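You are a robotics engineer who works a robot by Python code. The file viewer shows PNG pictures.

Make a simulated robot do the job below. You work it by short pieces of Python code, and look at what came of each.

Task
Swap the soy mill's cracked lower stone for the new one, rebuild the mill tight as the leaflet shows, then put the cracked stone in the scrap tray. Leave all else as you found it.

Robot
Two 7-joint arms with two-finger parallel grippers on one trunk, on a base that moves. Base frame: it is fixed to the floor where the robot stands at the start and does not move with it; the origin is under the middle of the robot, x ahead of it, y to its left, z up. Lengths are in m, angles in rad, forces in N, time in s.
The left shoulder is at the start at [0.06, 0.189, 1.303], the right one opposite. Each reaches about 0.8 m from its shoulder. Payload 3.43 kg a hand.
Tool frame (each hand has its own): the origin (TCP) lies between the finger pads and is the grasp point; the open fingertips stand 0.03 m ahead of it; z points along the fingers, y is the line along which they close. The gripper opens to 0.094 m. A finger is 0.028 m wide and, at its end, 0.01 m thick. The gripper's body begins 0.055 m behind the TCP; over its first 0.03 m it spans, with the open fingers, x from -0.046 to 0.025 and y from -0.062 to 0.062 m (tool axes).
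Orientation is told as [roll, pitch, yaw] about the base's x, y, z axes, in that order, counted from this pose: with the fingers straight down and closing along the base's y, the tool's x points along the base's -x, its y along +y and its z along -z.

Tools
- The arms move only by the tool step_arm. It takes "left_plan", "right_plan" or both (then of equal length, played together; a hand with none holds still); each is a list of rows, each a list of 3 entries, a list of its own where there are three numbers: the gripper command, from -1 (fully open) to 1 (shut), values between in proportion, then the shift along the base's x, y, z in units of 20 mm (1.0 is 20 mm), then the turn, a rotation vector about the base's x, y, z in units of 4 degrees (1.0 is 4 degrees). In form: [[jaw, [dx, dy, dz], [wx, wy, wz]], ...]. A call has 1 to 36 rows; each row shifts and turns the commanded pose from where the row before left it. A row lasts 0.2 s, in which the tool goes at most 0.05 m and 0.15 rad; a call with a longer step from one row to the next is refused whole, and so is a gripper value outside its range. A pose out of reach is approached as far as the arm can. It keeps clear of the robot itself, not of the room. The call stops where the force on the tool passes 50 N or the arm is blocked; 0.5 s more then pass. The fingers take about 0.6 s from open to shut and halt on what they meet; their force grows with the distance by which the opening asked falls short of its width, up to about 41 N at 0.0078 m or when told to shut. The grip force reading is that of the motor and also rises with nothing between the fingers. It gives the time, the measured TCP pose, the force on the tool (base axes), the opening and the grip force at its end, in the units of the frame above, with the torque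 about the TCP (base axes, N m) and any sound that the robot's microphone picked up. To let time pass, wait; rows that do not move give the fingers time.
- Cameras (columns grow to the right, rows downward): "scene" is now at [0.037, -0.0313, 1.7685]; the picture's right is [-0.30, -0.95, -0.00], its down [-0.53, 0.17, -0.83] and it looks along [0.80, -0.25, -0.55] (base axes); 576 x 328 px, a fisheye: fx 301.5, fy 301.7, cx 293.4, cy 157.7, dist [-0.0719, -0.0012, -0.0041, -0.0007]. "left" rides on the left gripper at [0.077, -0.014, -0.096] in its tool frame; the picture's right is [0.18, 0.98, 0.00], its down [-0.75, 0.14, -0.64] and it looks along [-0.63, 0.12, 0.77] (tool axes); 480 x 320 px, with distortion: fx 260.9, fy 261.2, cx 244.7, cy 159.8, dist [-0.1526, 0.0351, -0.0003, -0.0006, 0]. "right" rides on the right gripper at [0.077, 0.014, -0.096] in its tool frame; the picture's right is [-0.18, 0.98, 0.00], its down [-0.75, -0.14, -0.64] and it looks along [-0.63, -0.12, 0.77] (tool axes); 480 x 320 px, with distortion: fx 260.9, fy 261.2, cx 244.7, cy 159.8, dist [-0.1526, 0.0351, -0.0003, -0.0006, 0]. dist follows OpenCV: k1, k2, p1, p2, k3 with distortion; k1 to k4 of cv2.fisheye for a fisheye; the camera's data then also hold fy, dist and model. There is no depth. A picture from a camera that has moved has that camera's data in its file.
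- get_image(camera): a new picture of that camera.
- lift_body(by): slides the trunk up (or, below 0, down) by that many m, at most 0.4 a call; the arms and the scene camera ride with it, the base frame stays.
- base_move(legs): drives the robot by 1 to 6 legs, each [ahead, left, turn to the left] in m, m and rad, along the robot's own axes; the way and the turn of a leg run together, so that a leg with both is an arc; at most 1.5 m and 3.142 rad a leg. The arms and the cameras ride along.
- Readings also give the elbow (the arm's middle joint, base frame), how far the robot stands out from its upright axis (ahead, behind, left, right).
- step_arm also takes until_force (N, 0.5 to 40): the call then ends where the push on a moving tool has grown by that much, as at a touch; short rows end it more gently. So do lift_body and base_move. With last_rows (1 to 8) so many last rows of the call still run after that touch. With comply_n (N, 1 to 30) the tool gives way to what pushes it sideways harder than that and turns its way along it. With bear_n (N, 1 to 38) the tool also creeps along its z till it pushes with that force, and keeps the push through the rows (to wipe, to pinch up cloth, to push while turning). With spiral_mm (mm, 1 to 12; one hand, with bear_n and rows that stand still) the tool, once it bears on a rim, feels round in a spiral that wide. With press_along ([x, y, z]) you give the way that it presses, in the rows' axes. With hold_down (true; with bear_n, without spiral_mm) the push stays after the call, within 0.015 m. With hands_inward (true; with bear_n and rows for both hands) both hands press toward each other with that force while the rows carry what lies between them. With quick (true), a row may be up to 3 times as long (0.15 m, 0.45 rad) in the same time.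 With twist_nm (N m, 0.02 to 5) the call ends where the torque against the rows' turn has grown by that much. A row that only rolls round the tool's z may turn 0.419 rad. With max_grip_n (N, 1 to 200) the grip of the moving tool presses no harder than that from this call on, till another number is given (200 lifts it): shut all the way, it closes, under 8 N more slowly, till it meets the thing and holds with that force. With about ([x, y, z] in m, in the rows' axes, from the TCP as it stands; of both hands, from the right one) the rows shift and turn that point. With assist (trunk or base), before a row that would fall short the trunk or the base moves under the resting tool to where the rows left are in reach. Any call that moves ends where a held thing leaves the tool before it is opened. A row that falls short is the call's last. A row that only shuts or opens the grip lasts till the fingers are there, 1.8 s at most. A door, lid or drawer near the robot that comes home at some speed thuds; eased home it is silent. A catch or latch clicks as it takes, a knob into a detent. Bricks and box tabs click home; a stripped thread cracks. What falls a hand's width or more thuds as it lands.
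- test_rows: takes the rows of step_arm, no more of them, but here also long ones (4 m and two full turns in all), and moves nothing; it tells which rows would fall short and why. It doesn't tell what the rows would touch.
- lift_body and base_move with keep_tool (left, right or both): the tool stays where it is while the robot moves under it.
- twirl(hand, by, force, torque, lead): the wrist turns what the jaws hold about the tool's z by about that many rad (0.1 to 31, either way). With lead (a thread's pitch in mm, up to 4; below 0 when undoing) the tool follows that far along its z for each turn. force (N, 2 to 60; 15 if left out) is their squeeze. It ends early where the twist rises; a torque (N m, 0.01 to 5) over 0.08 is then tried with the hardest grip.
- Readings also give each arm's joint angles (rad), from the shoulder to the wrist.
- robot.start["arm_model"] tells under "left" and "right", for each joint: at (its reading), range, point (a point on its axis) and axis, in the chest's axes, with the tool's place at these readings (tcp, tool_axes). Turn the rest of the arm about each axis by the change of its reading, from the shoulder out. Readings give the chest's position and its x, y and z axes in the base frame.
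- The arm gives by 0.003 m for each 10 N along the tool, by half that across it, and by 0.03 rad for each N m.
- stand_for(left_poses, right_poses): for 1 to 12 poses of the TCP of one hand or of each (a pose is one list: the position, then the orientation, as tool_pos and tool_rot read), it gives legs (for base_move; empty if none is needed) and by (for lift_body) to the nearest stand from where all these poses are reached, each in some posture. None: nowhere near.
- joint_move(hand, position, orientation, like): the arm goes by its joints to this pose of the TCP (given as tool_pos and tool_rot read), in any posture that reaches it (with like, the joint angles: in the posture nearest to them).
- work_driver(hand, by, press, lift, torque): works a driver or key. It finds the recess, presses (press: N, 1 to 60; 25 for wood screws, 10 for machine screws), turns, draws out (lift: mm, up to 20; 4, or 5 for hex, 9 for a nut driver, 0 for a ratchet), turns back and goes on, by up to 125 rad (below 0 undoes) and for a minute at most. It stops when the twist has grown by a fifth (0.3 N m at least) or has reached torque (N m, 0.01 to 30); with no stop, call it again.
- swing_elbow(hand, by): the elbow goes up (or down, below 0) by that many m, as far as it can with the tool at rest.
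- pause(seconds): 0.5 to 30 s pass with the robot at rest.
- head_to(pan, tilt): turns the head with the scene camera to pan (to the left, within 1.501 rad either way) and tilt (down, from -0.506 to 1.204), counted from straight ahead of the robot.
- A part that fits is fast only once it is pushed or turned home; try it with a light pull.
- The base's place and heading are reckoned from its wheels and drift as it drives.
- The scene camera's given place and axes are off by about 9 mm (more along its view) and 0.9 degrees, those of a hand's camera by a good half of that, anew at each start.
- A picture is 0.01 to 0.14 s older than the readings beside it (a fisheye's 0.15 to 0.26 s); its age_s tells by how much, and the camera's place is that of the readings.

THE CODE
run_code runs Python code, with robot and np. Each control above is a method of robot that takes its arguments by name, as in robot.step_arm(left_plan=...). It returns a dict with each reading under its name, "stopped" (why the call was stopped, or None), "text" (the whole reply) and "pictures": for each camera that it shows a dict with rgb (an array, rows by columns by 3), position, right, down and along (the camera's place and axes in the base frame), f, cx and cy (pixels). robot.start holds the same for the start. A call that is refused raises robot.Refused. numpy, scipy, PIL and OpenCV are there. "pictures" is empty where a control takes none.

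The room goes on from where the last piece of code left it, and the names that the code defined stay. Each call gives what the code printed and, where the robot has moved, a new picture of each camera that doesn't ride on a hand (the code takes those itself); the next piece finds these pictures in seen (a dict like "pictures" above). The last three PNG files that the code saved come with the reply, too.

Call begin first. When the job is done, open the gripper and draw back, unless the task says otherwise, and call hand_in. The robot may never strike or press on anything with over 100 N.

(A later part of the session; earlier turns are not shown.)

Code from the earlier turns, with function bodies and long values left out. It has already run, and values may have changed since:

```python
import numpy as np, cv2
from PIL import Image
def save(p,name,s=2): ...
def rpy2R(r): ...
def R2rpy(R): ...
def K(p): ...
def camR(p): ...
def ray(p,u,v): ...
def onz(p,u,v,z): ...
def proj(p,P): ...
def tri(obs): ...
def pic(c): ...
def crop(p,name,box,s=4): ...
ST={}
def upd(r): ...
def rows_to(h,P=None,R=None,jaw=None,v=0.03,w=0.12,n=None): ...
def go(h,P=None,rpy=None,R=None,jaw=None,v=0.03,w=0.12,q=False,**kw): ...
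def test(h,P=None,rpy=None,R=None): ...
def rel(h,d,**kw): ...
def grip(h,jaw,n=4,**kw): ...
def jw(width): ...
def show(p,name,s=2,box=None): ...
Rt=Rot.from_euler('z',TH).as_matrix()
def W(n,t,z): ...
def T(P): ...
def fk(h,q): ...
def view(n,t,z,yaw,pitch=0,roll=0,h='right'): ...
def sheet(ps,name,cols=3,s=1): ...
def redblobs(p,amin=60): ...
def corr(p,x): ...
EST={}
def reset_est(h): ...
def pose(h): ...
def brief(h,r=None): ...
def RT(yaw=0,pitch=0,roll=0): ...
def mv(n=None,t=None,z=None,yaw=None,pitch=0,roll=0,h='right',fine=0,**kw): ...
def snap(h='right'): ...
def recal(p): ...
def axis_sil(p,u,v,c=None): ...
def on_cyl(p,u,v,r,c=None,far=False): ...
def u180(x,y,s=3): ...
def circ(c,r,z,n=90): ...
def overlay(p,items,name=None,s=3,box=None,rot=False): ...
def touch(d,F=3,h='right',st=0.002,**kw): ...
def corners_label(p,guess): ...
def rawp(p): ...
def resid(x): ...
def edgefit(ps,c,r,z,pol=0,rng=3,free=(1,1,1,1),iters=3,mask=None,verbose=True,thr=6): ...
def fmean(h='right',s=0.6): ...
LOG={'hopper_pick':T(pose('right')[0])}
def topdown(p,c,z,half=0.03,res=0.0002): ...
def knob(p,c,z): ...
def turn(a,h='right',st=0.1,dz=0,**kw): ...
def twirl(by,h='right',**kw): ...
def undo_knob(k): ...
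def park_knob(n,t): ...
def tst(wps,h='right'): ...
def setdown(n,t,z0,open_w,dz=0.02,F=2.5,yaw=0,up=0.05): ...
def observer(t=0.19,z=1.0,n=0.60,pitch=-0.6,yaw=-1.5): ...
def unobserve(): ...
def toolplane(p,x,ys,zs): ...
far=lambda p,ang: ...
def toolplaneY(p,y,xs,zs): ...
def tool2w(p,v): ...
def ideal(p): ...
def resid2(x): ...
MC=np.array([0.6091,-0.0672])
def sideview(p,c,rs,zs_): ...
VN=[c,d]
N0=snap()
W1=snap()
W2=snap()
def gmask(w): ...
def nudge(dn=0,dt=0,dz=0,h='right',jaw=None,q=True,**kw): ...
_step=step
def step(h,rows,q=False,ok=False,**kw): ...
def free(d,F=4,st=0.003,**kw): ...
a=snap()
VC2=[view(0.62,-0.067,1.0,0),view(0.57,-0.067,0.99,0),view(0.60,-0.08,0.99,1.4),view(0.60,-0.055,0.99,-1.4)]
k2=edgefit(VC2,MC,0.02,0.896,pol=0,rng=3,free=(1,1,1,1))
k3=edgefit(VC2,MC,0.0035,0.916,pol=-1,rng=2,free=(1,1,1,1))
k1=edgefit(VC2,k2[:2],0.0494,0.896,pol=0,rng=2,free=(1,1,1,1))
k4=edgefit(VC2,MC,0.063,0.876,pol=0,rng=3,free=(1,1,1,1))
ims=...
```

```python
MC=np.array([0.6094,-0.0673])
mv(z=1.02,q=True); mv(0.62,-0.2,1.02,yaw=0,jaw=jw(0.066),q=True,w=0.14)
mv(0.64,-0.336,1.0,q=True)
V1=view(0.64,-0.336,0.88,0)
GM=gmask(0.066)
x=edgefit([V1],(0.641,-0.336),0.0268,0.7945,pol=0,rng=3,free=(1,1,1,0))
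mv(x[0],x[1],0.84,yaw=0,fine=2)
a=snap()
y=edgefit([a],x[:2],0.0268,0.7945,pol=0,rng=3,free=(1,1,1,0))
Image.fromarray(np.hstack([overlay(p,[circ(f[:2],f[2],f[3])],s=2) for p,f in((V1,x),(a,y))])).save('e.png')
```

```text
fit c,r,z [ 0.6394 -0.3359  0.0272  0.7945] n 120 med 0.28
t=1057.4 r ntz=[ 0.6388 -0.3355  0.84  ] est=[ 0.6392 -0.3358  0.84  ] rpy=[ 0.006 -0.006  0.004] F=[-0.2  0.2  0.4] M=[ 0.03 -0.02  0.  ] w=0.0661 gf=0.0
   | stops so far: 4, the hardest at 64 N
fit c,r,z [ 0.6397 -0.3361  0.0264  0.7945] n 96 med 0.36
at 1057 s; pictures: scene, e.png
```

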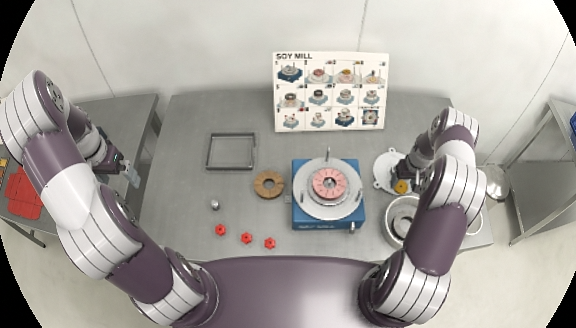

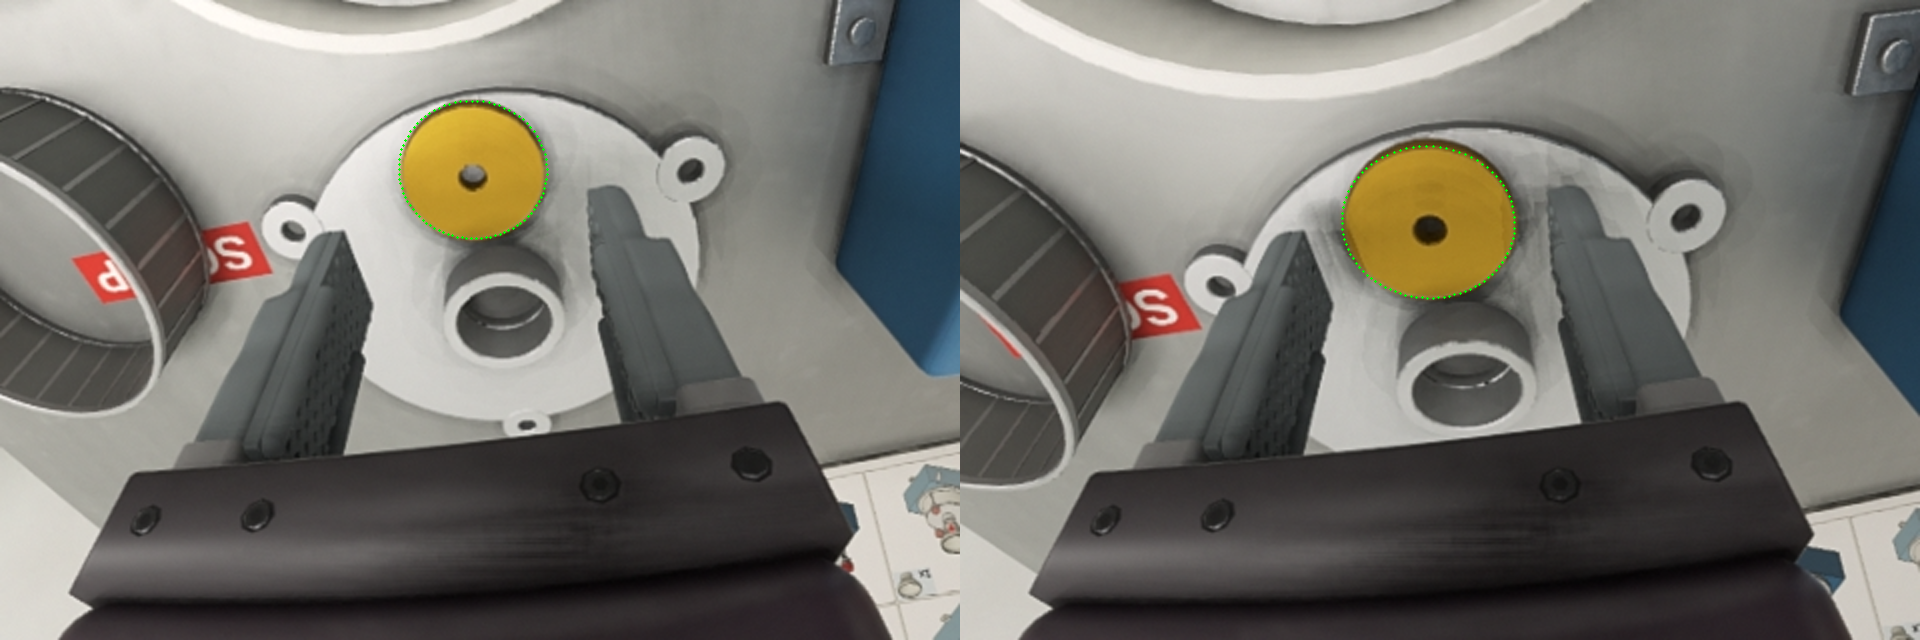

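```python
def brief(h,r=None):
    P=T(ST[h+'_tool_pos']); E=T(EST[h][0]); rp=R2rpy(Rt.T@rpy2R(ST[h+'_tool_rot']))
    s=f"t={ST['time']} {h[0]} ntz={P.round(4)} est={E.round(4)} rpy={rp.round(3)} F={T(ST[h+'_force']).round(1)} M={T(ST[h+'_moment']).round(2)} w={ST[h+'_grip_width']} gf={ST[h+'_grip_force']}"
    if r is not None and r['stopped']: s+=' STOP:'+str(r['stopped'])[:110]
    if r is not None:
        for l in r['text'].split('\n'):
            if l.startswith('stops so far: 4,'): continue
            if not any(l.startswith(k) for k in ['stopped','time','left_','right_','trunk travel','robot x','stands out','chest','head pan','right joints allow','left joints allow']): s+='\n   | '+l
    print(s)
np.set_printoptions(suppress=True)
mv(yaw=0,q=True)
r=touch([0,0,-0.026],F=2.5,st=0.001); assert r['stopped']
nudge(dz=0.0006)
grip('right',1,n=4,max_grip_n=25); print(fmean())
LOG['wash_pick2']=T(pose('right')[0])
free([0,0,0.03],F=6)
W3=snap()
mv(z=1.01,q=True,v=0.02)
mv(*MC,1.01,yaw=0,q=True,v=0.02)
mv(*MC,0.955,yaw=0,fine=2,v=0.015)
W4=snap()
GM=gmask(0.0536)
for p in (W2,W3,W4):
    tp=T(p['tp']); x=edgefit([p],tp[:2],0.0265,tp[2]-0.0255,pol=0,rng=3,free=(1,1,0,0),verbose=False); y=edgefit([p],x[:2],0.005,tp[2]-0.0255,pol=1,rng=2,free=(1,1,1,0),verbose=False); print('in hand',(x[:2]-tp[:2]).round(4),(y[:2]-tp[:2]).round(4),y[2].round(4))
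sheet([W2,W3,W4],'e.png',2,1.7)
```

```text
t=1063.3 r ntz=[ 0.6388 -0.3345  0.8186] est=[ 0.6388 -0.3345  0.8186] rpy=[-0.003  0.002  0.003] F=[ 0.3  0.3 -0.3] M=[-0.    0.03  0.02] w=0.0661 gf=0.0 STOP:stopped in row 25 (right hand): the force on the tool changed by as much as was asked; the commanded pose now 
t=1065.9 r ntz=[ 0.6387 -0.3334  0.8188] est=[ 0.6387 -0.3338  0.8189] rpy=[-0.002  0.008 -0.006] F=[-0.2  0.6  0.1] M=[-0.03 -0.02 -0.03] w=0.0537 gf=22.3
(array([0. , 0. , 0.1]), array([-0.016, -0.016, -0.02 ]))
t=1068.9 r ntz=[ 0.6397 -0.3344  0.8491] est=[ 0.6391 -0.334   0.849 ] rpy=[-0.002  0.008 -0.006] F=[-0.5 -0.8 -1.5] M=[-0.   -0.02  0.  ] w=0.0537 gf=22.5
t=1077.1 r ntz=[ 0.6094 -0.0679  0.954 ] est=[ 0.6094 -0.0675  0.9547] rpy=[-0.003  0.     0.001] F=[ 0.  -0.3 -2. ] M=[-0.04  0.01  0.02] w=0.0537 gf=22.3
in hand [0.0009 0.0006] [0.001  0.0008] 0.005
in hand [0.0008 0.0004] [0.0013 0.0003] 0.0053
in hand [ 0.0022 -0.0006] [ 0.0021 -0.0003] 0.0052
at 1077 s; pictures: scene, e.png
```

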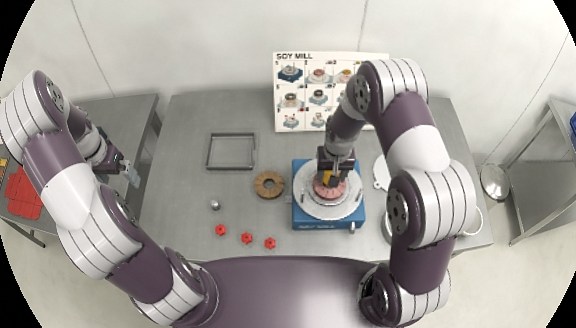

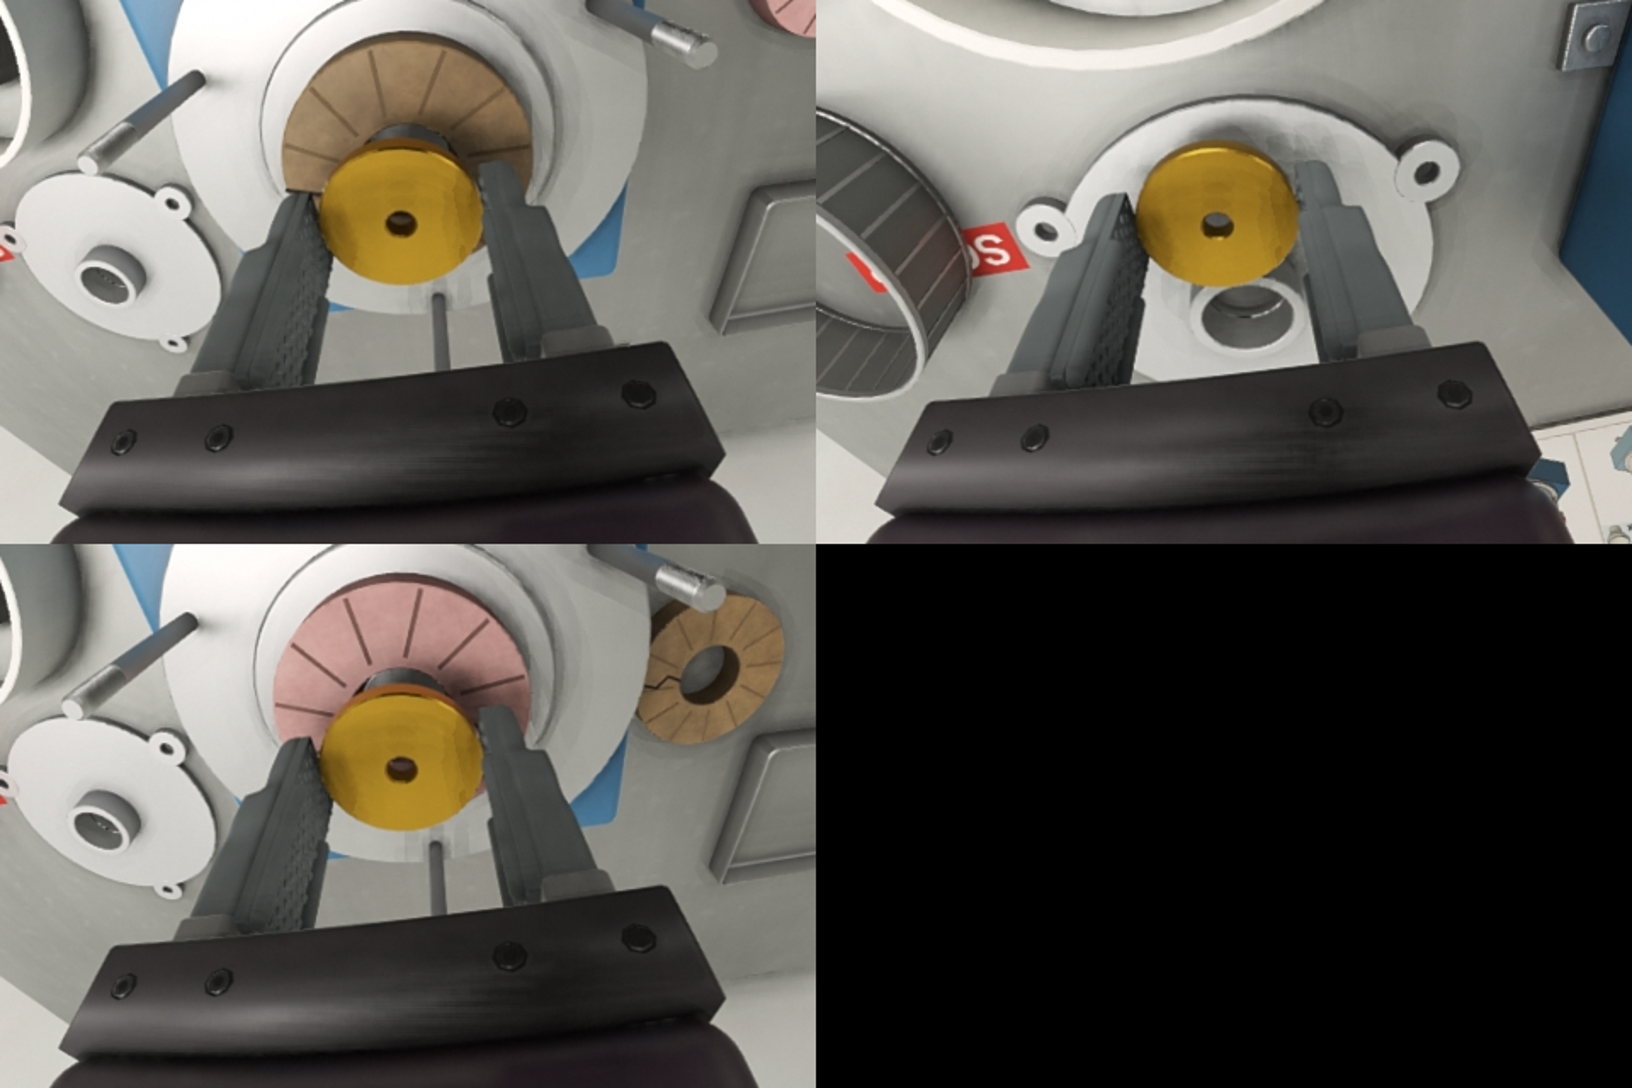

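```python
nudge(dn=-0.0007,dt=-0.0003,q=False)
r=touch([0,0,-0.031],F=2.5,st=0.001); print(fmean())
W5=snap(); sheet([W1,W5],'e.png',2,1.7)
```

```text
t=1077.8 r ntz=[ 0.6075 -0.0685  0.9549] est=[ 0.6083 -0.0681  0.9547] rpy=[-0.001  0.     0.001] F=[-0.2  0.2 -0.3] M=[-0.01 -0.   -0.04] w=0.0537 gf=22.4
t=1082.7 r ntz=[ 0.6089 -0.0689  0.9356] est=[ 0.6089 -0.0689  0.9356] rpy=[-0.001  0.     0.001] F=[ 0.8  1.6 -0.5] M=[0.04 0.03 0.  ] w=0.0537 gf=22.6 STOP:stopped in row 22 (right hand): the force on the tool changed by as much as was asked; the commanded pose now 
(array([-0.3 ,  0.85, -1.2 ]), array([0.038, 0.013, 0.   ]))
at 1083 s; pictures: scene, e.png
```

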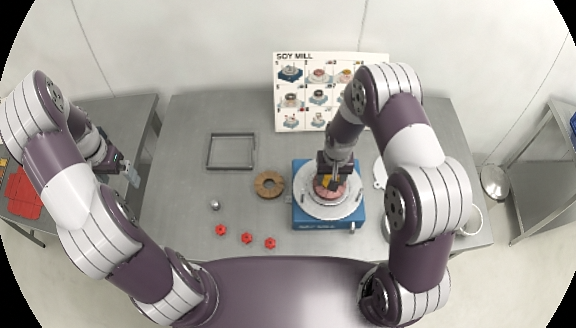

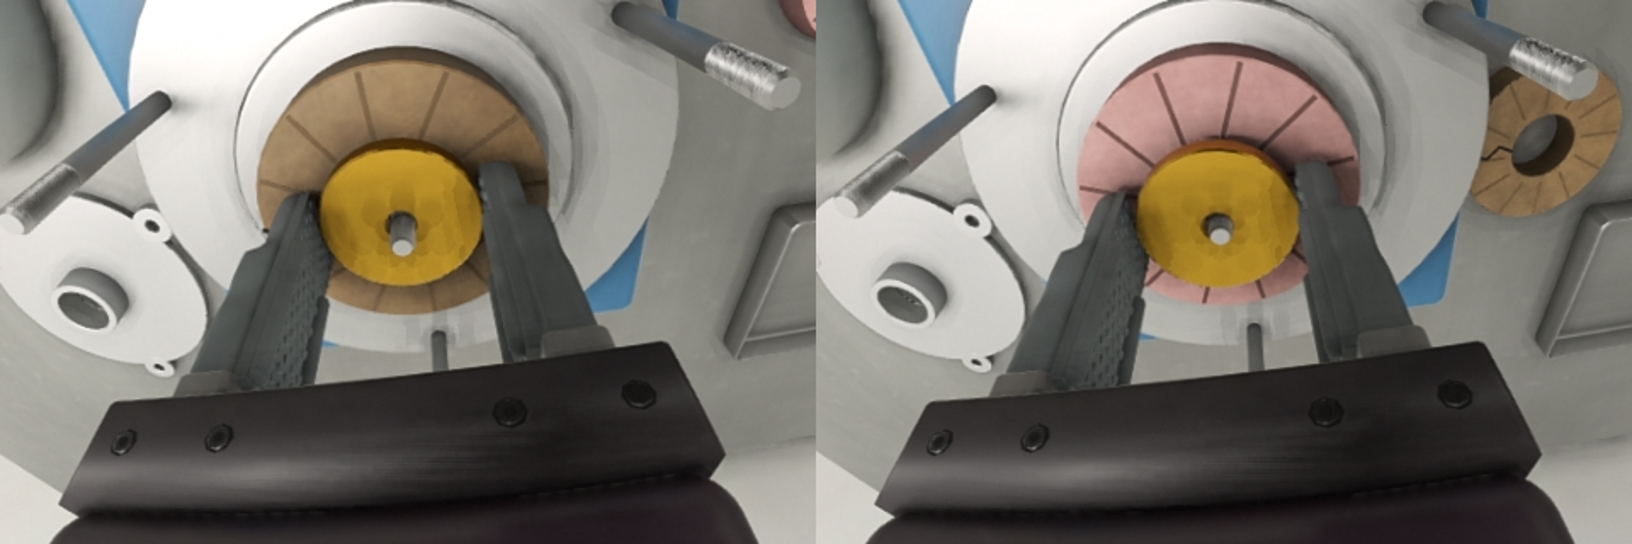

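```python
nudge(dt=0.0007)
r=touch([0,0,-0.011],F=4,st=0.001); print(fmean())
assert r['stopped'] and T(pose('right')[0])[2]<0.930
grip('right',jw(0.068),n=4,q=True)
free([0,0,0.04],F=5,q=True)
W6=snap()
mv(z=1.02,q=True,jaw=jw(0.042))
mv(0.58,0.29,1.0,q=True)
V1=view(0.57,0.29,0.90,0)
sheet([W6,V1],'e.png',2,1.7)
```

```text
t=1086.0 r ntz=[ 0.6086 -0.0669  0.9298] est=[ 0.6086 -0.0669  0.9298] rpy=[-0.001  0.     0.001] F=[ 0.9  0.8 -0.5] M=[ 0.01 -0.01  0.04] w=0.0537 gf=22.5 STOP:stopped in row 8 (right hand): the force on the tool changed by as much as was asked; the commanded pose now l
(array([ 0.85, -0.02, -1.8 ]), array([ 0.025,  0.019, -0.02 ]))
at 1097 s; pictures: scene, e.png
```

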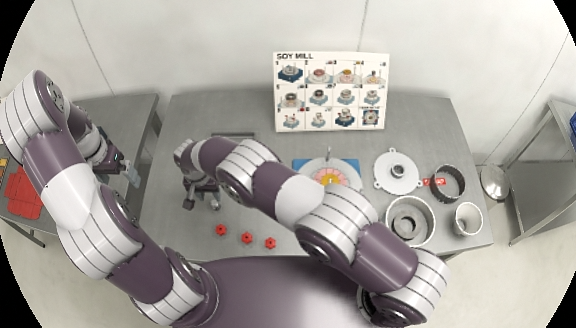

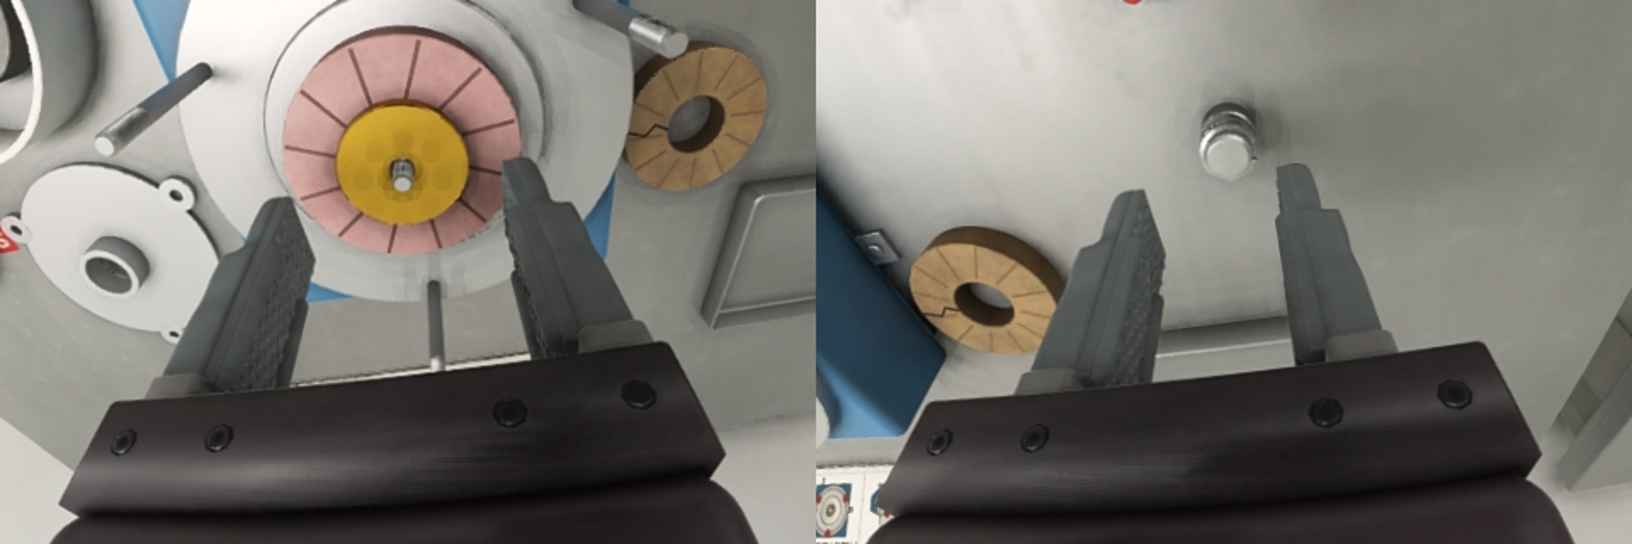

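```python
GM=gmask(0.042)
c0=T(onz(V1,242.4,92.4,0.817)); print(c0)
x=edgefit([V1],c0[:2],0.009,0.817,pol=0,rng=2,free=(1,1,1,0))
mv(x[0],x[1],0.86,yaw=0,fine=2)
a=snap()
y=edgefit([a],x[:2],0.009,0.817,pol=0,rng=2,free=(1,1,1,0))
assert np.linalg.norm(y[:2]-x[:2])<0.003
free([0,0,-0.042],F=3)
b=snap()
Image.fromarray(np.hstack([overlay(p,[circ(T(p['tp'])[:2],0.009,z)],s=5,box=(180,80,300,200)) for p,z in((a,0.817),(b,0.817),(N0,0.941))])).save('e.png')
```

```text
[0.5783115 0.2942622 0.817    ]
fit c,r,z [0.5782 0.2937 0.009  0.817 ] n 68 med 0.22
t=1098.7 r ntz=[0.5776 0.2945 0.8595] est=[0.578  0.2939 0.8598] rpy=[ 0.004  0.001 -0.002] F=[ 0.2 -1.4 -0.5] M=[ 0.02  0.01 -0.02] w=0.0415 gf=0.1
fit c,r,z [0.5792 0.2937 0.0089 0.817 ] n 80 med 0.27
t=1102.0 r ntz=[0.5776 0.2951 0.8168] est=[0.5777 0.2946 0.8172] rpy=[ 0.002  0.001 -0.002] F=[ 0.3 -0.8 -0.5] M=[ 0.01  0.01 -0.01] w=0.0415 gf=0.1
at 1102 s; pictures: scene, e.png
```

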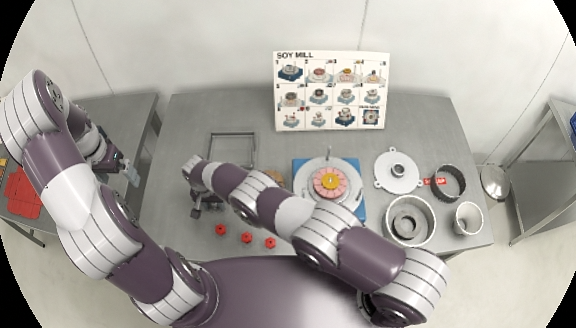

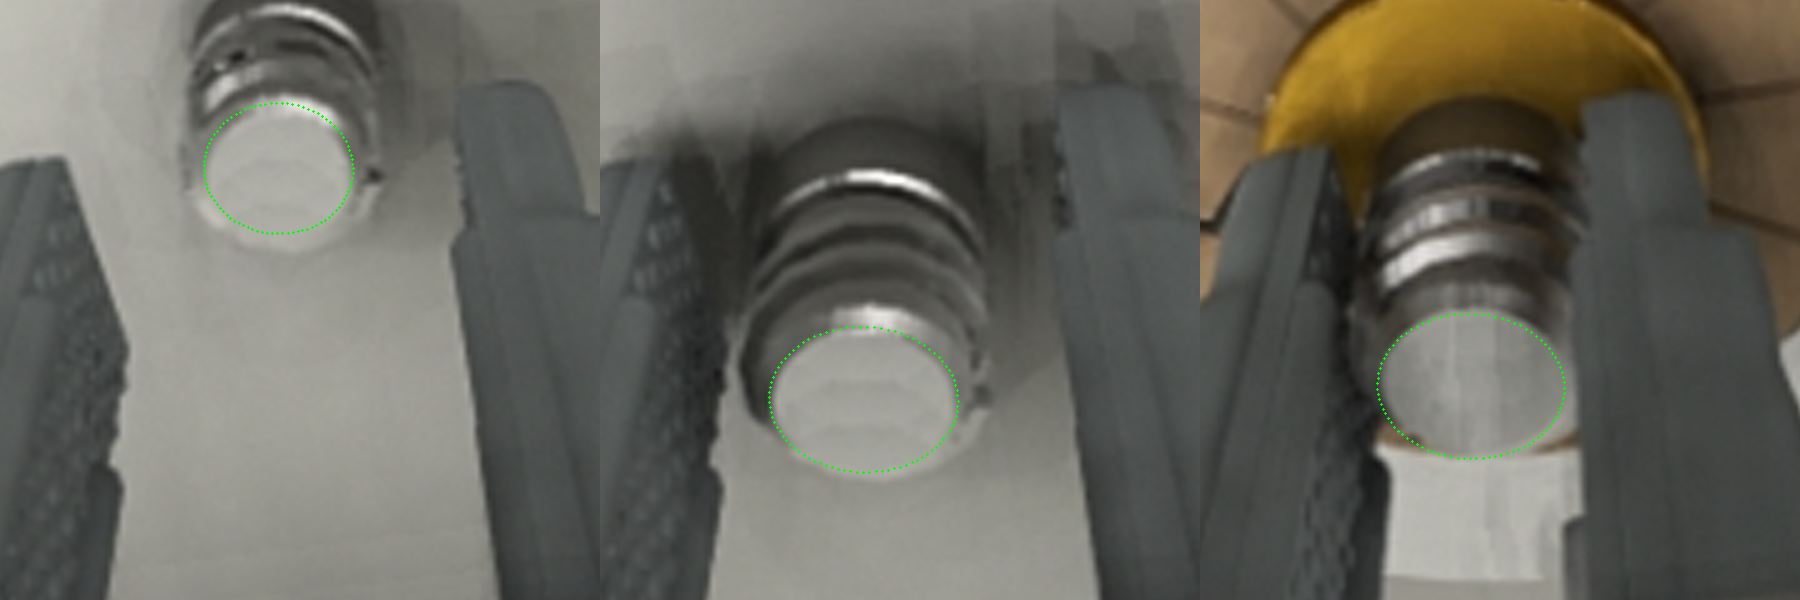

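```python
nudge(dn=0.0007,dt=-0.0004,dz=0.0005)
grip('right',1,n=4,max_grip_n=200); print(fmean())
LOG['nut_pick2']=T(pose('right')[0])
free([0,0,0.02],F=5,q=True)
NG=snap()
mv(z=1.02,q=True)
mv(*MC,1.02,yaw=0,q=True)
mv(*MC,0.965,yaw=0,fine=3,v=0.015)
a=snap()
r=touch([0,0,-0.025],F=2.5,st=0.001); print(fmean())
b=snap()
Image.fromarray(np.hstack([overlay(p,[circ(T(p['tp'])[:2],0.009,T(p['tp'])[2]-0.001)],s=4,box=(160,40,320,200)) for p in(NG,a,b)])).save('e.png')
```

```text
t=1104.3 r ntz=[0.5793 0.2951 0.8179] est=[0.5789 0.2948 0.8178] rpy=[ 0.002 -0.001  0.001] F=[ 0.4  0.  -0.2] M=[-0.02 -0.02 -0.02] w=0.0257 gf=41.0
(array([-0.03, -0.22,  0.2 ]), array([-0.009, -0.003, -0.02 ]))
t=1115.4 r ntz=[ 0.6094 -0.0681  0.9665] est=[ 0.6094 -0.0676  0.9655] rpy=[0.    0.001 0.003] F=[-0.4  0.7 -1.4] M=[ 0.02  0.01 -0.03] w=0.0257 gf=41.0
t=1118.5 r ntz=[ 0.6076 -0.0683  0.9544] est=[ 0.6076 -0.0683  0.9544] rpy=[0.    0.001 0.003] F=[-0.5  0.3 -1.7] M=[ 0.01  0.01 -0.02] w=0.0257 gf=41.0 STOP:stopped in row 13 (right hand): the force on the tool changed by as much as was asked; the commanded pose now 
(array([-2.4 ,  1.38, -1.3 ]), array([ 0.021,  0.06 , -0.03 ]))
at 1119 s; pictures: scene, e.png
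```

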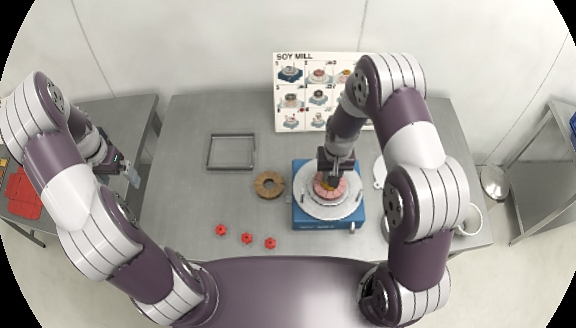

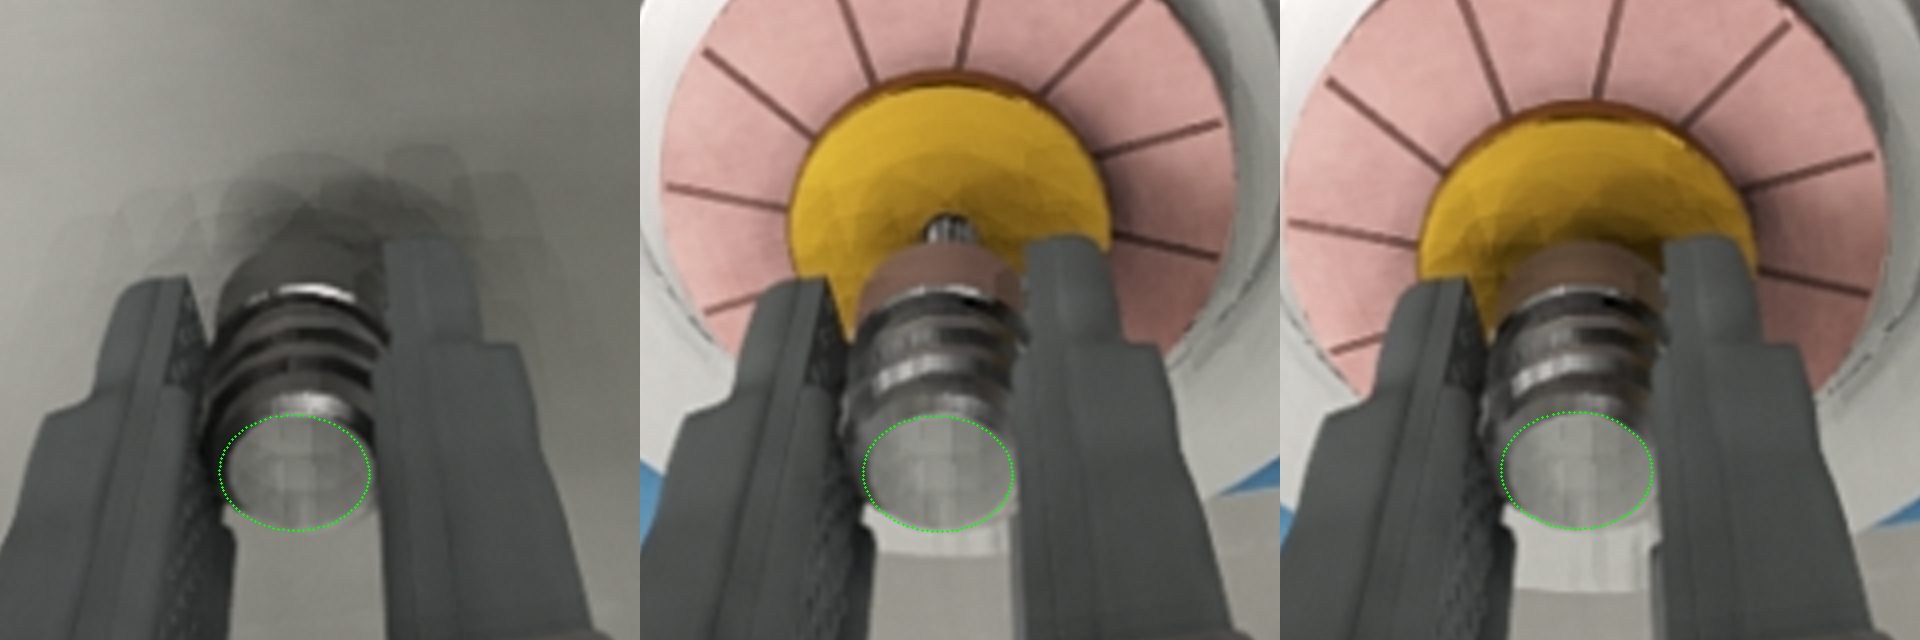

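```python
nudge(dn=-0.0003,dt=0.0004); print(fmean())
r=touch([0,0,-0.012],F=5,st=0.0007); print(fmean())
b=snap(); crop(b,'e.png',(140,20,340,200),5)
```

```text
(array([-2.36,  0.97, -0.1 ]), array([ 0.023,  0.114, -0.02 ]))
t=1123.3 r ntz=[ 0.6076 -0.0671  0.9468] est=[ 0.6076 -0.0671  0.9468] rpy=[0.001 0.001 0.002] F=[-2.9  0.8 -0.9] M=[ 0.   -0.01  0.02] w=0.0257 gf=41.2 STOP:stopped in row 14 (right hand): the force on the tool changed by as much as was asked; the commanded pose now 
(array([-3.96,  0.4 , -0.2 ]), array([0.032, 0.001, 0.03 ]))
at 1124 s; pictures: scene, e.png
```

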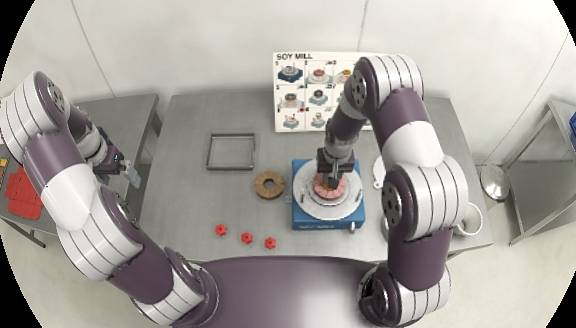

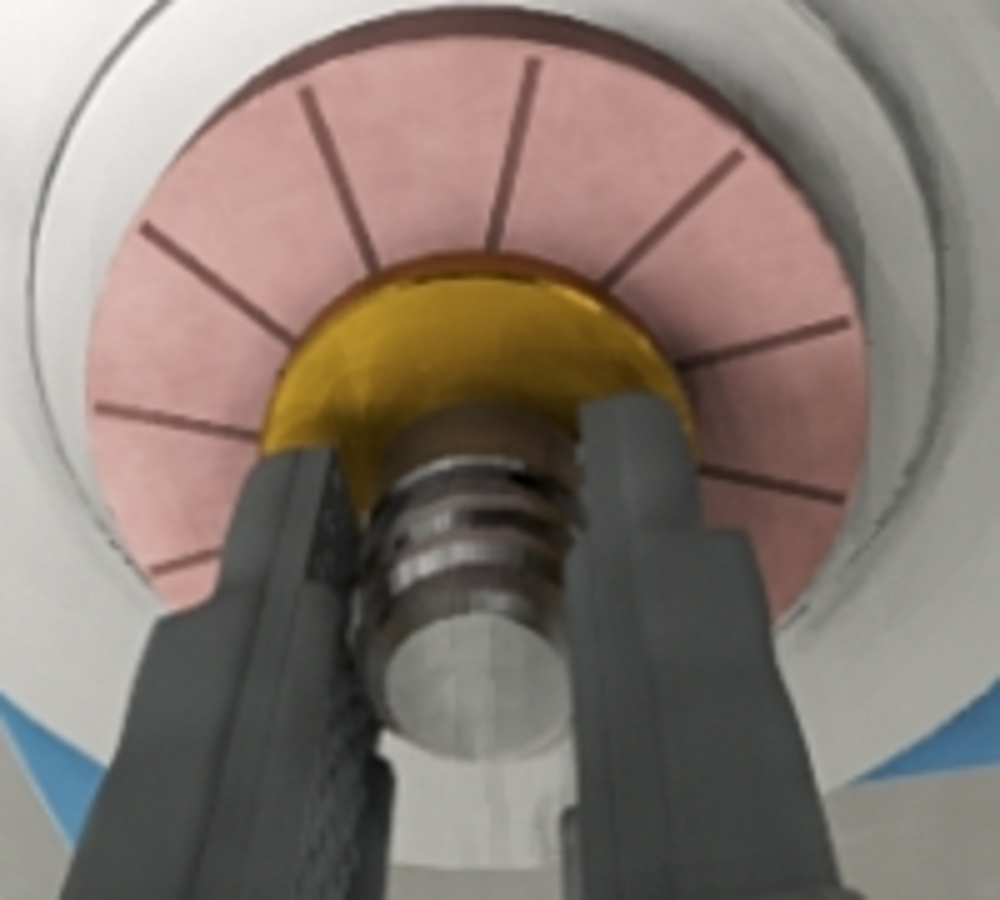

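```python
nudge(dn=-0.0005,dz=-0.001); print(fmean())
for i in range(3):
    r=turn(-0.85,st=0.17,dz=-0.0002,twist_nm=0.25); 
    if r['stopped']: break
print(fmean())
r=touch([0,0,0.004],F=5,st=0.0005); print(fmean())
```

```text
(array([-3.52,  0.66,  3.1 ]), array([ 0.003,  0.022, -0.01 ]))
t=1126.4 r ntz=[ 0.6076 -0.067   0.9467] est=[ 0.6075 -0.0671  0.9464] rpy=[-0.001  0.002 -0.851] F=[-1.5  4.2  0.7] M=[ 0.01 -0.04  0.03] w=0.0257 gf=41.1
t=1127.8 r ntz=[ 0.6093 -0.0663  0.9475] est=[ 0.6086 -0.0666  0.947 ] rpy=[ 0.002  0.    -1.704] F=[-0.8  3.7  1.2] M=[ 0.01 -0.01  0.01] w=0.0257 gf=41.5
t=1129.1 r ntz=[ 0.6094 -0.0665  0.9455] est=[ 0.609  -0.0665  0.946 ] rpy=[-0.001  0.001 -2.545] F=[2.  4.7 1.8] M=[0.01 0.05 0.01] w=0.0257 gf=41.4
(array([1.72, 4.43, 1.  ]), array([0.011, 0.089, 0.07 ]))
t=1130.9 r ntz=[ 0.6094 -0.0665  0.9455] est=[ 0.6094 -0.0665  0.9455] rpy=[-0.001  0.001 -2.546] F=[ 2.8  4.  -2. ] M=[0.03 0.   0.01] w=0.0257 gf=40.7 STOP:stopped in row 4 (right hand): the force on the tool changed by as much as was asked; the commanded pose now l
(array([ 2.04,  4.43, -1.8 ]), array([ 0.038,  0.013, -0.02 ]))
at 1132 s; pictures: scene
```

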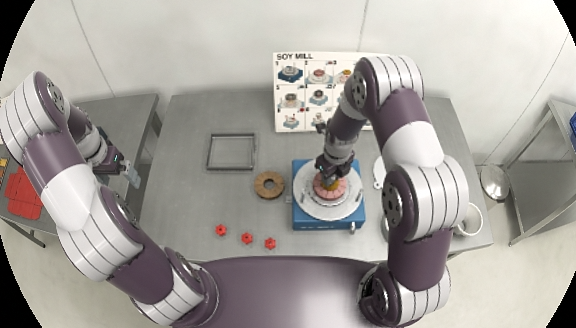

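```python
nudge(dn=0.0002,dt=0.0005)
r=twirl(22,force=20,lead=1.5,torque=0.45)
a=snap(); crop(a,'e.png',(140,20,340,200),5)
```

```text
t=1203.6 r ntz=[ 0.6083 -0.0678  0.945 ] est=[ 0.6083 -0.0678  0.945 ] rpy=[-0.001 -0.013 -1.848] F=[ 0.2 -0.3 -0.5] M=[-0.    0.03 -0.01] w=0.0399 gf=0.1 STOP:the twist at the wrist rose to the torque asked for
   | fingers rolled: 17.977
   | strokes: 8
at 1204 s; pictures: scene, e.png
```

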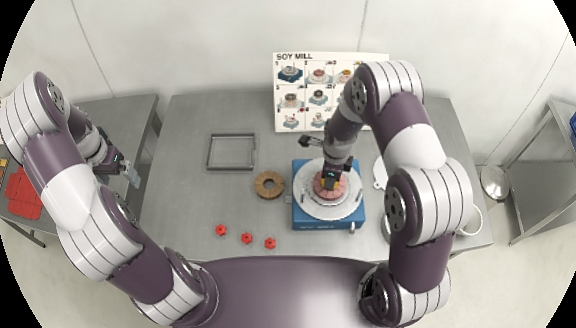

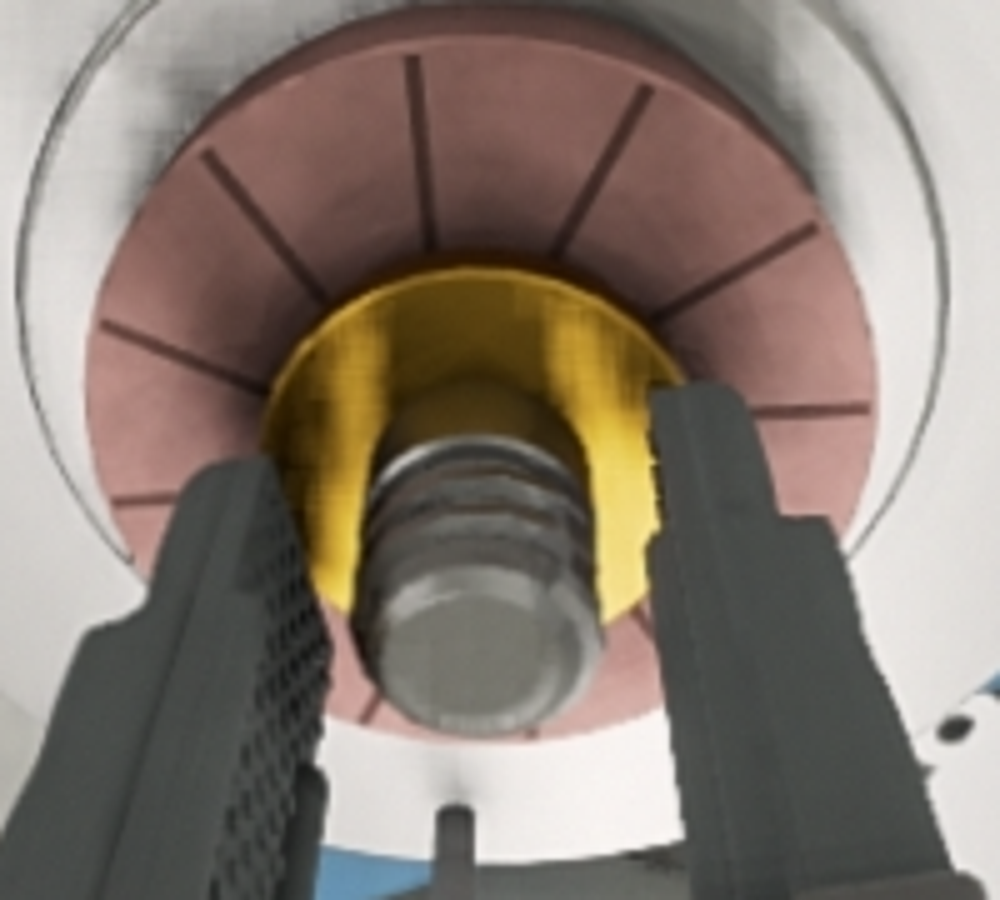

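```python
free([0,0,0.06],F=5,q=True)
mv(z=1.02,q=True); mv(yaw=0,q=True,w=0.14,jaw=jw(0.05))
c=view(0.57,-0.067,1.0,0)
mv(0.60,-0.16,1.03,yaw=1.0,pitch=-0.2,q=True)
d=view(0.60,-0.17,0.98,1.5,-0.6)
outs=[]
for p in (VN[1],d):
    im=sideview(p,MC,np.arange(-0.04,0.04,0.0001),np.arange(0.955,0.865,-0.0001)).copy()
    for k in range(0,900,100):
        im[min(k,len(im)-1),::4]=(0,255,0); im[::4,min(k,799)]=(0,255,0)
    outs.append(im)
Image.fromarray(np.hstack(outs)).save('e2.png')
```

```text
at 1218 s; pictures: scene, e2.png
```

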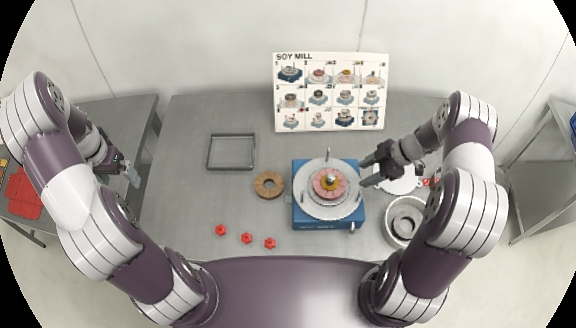

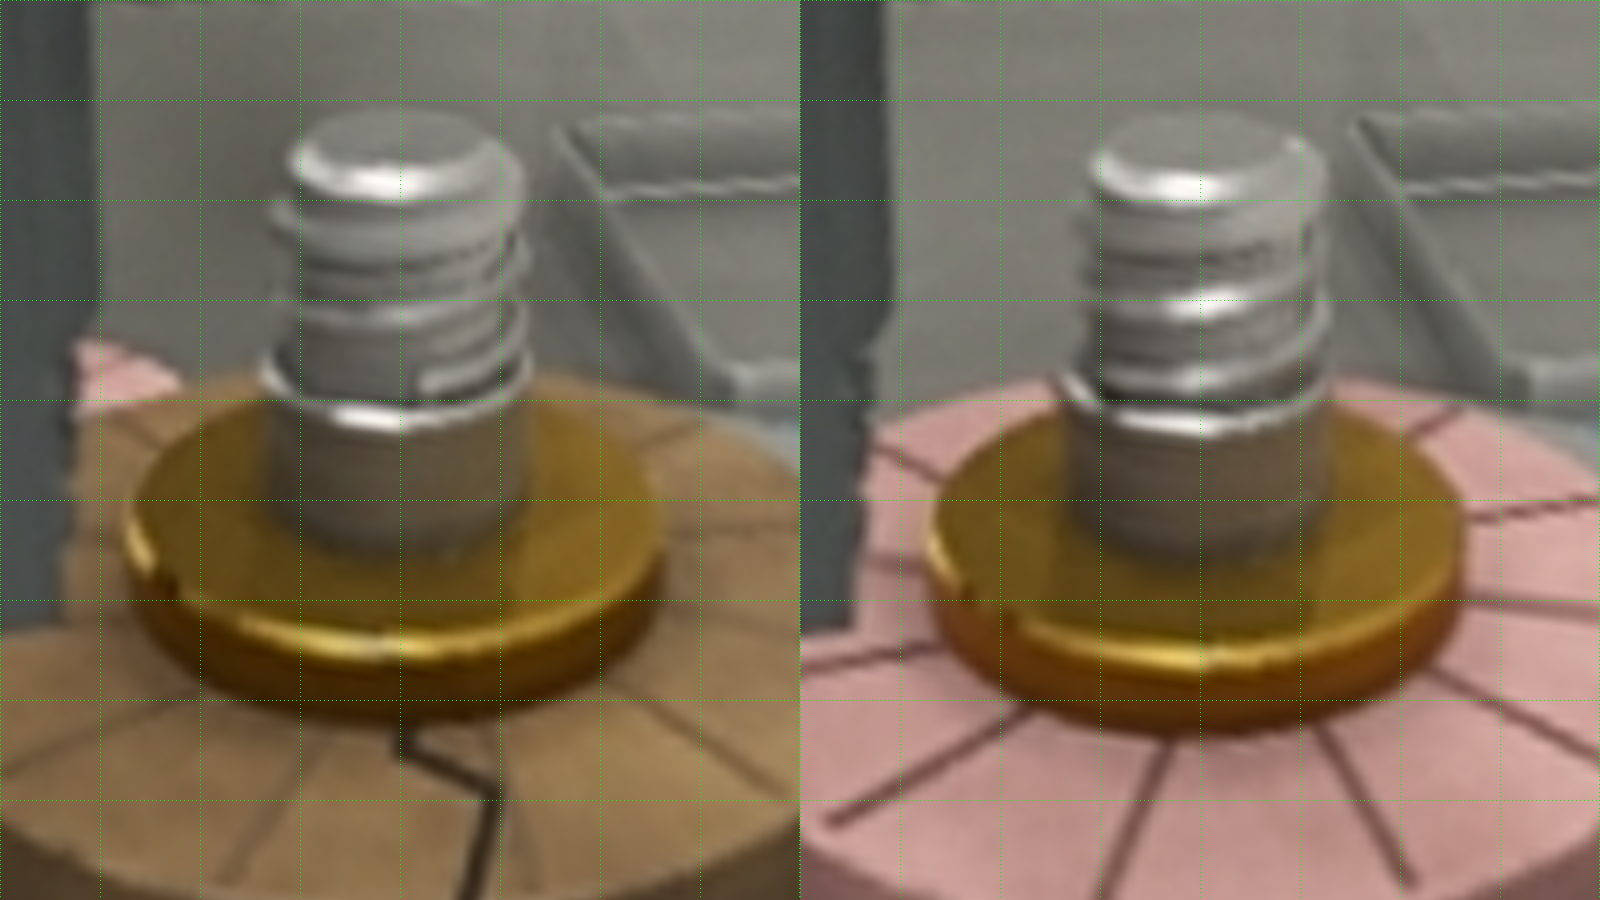

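```python
mv(0.60,-0.16,1.03,yaw=1.0,pitch=-0.2,q=True)
mv(*MC,1.0,yaw=0,jaw=jw(0.042),fine=2,q=True)
free([0,0,-0.058],F=3,q=True)
grip('right',1,n=4); print(fmean())
for i in range(14):
    turn(-0.01,st=0.01,q=True); f,m=fmean(s=0.5)
    print(R2rpy(Rt.T@pose('right')[1])[2].round(3),ST['right_joint angles'][6],m[2],ST['right_grip_width'])
    if m[2]>0.45: break
```

```text
t=1228.0 r ntz=[ 0.6092 -0.0674  0.9413] est=[ 0.6094 -0.0669  0.9415] rpy=[0.002 0.003 0.002] F=[ 0.7 -2.6 -0.1] M=[ 0.07 -0.11  0.02] w=0.026 gf=41.0
(array([ 2.53, -3.56,  0.4 ]), array([ 0.076, -0.005,  0.09 ]))
0.002 0.162 0.23 0.026
-0.003 0.171 0.32 0.026
-0.011 0.178 0.41 0.026
-0.025 0.195 0.35 0.026
-0.034 0.204 0.31 0.026
-0.036 0.215 0.38 0.026
-0.057 0.236 0.24 0.026
-0.062 0.241 0.26 0.026
-0.069 0.243 0.35 0.026
-0.083 0.262 0.28 0.0263
-0.092 0.267 0.36 0.0263
-0.099 0.272 0.35 0.0263
-0.118 0.291 0.36 0.0263
-0.124 0.295 0.19 0.0263
at 1241 s; pictures: scene
```

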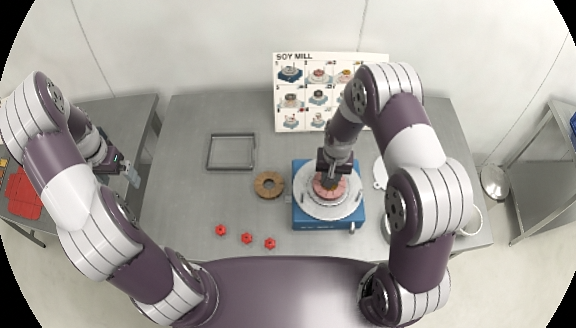

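```python
a=snap()
for i in range(10):
    turn(-0.03,st=0.03,q=True); f,m=fmean(s=0.5)
    print(R2rpy(Rt.T@pose('right')[1])[2].round(3),m[2],ST['right_moment'][2],ST['right_grip_width'])
    if m[2]>0.52: break
b=snap()
Image.fromarray(np.hstack([overlay(p,[],s=10,box=(200,90,275,185)) for p in(a,b)])).save('e.png')
```

```text
-0.154 0.39 0.39 0.0263
-0.184 0.37 0.37 0.0263
-0.216 0.32 0.32 0.0264
-0.238 0.43 0.43 0.0264
-0.271 0.42 0.42 0.0261
-0.298 0.44 0.44 0.0261
-0.329 0.36 0.36 0.0263
-0.361 0.38 0.38 0.0261
-0.392 0.32 0.32 0.0262
-0.421 0.39 0.39 0.0262
at 1251 s; pictures: scene, e.png
```

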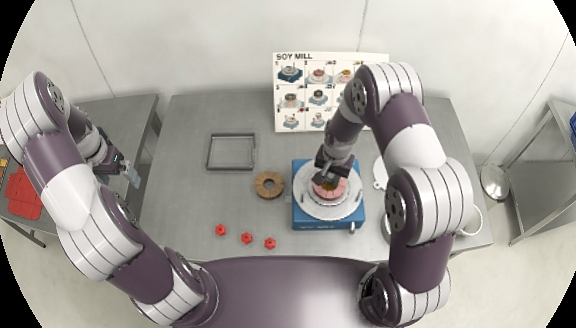

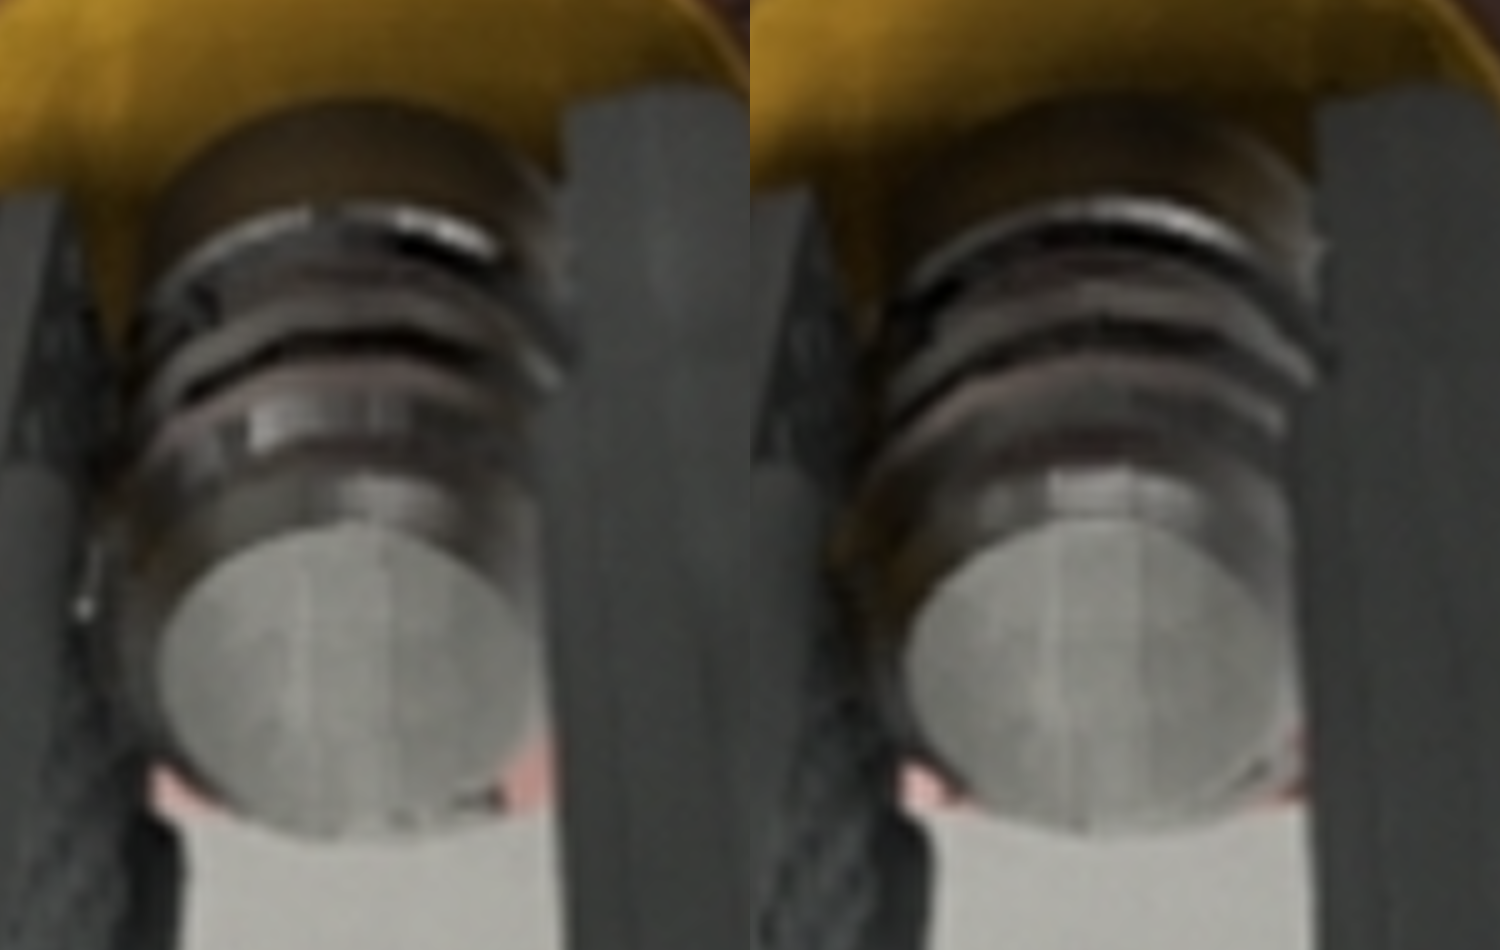

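```python
grip('right',jw(0.04),n=3,q=True)
mv(*MC,0.940,yaw=0.8,fine=1,q=True,w=0.14)
grip('right',1,n=4); print(fmean())
a=snap(); ms=[]
for i in range(26):
    turn(-0.06,st=0.03,q=True)
    ms.append((float(R2rpy(Rt.T@pose('right')[1])[2].round(2)),ST['right_moment'][2],ST['right_grip_width']))
    if ST['right_moment'][2]>0.53: break
print(ms)
b=snap()
grip('right',jw(0.042),n=3,q=True)
free([0,0,0.06],F=5,q=True)
mv(z=1.02,q=True); mv(yaw=0,q=True,w=0.14,jaw=jw(0.05))
c2=view(0.57,-0.067,1.0,0)
Image.fromarray(np.hstack([topdown(p,MC,0.940,0.025,0.0001)[0] for p in(VN[0],c,c2)])).save('e.png')
```

```text
t=1255.8 r ntz=[ 0.6086 -0.0674  0.9419] est=[ 0.6089 -0.0675  0.9411] rpy=[-0.006 -0.002  0.797] F=[ 1.8  0.2 -1.2] M=[-0.05  0.24 -0.05] w=0.0263 gf=40.6
(array([-0.77,  0.37, -0.4 ]), array([ 0.155, -0.2  ,  0.02 ]))
[(0.76, 0.43, 0.0263), (0.7, 0.32, 0.0262), (0.62, 0.14, 0.0258), (0.57, 0.4, 0.0258), (0.52, 0.59, 0.0256)]
at 1268 s; pictures: scene, e.png
```

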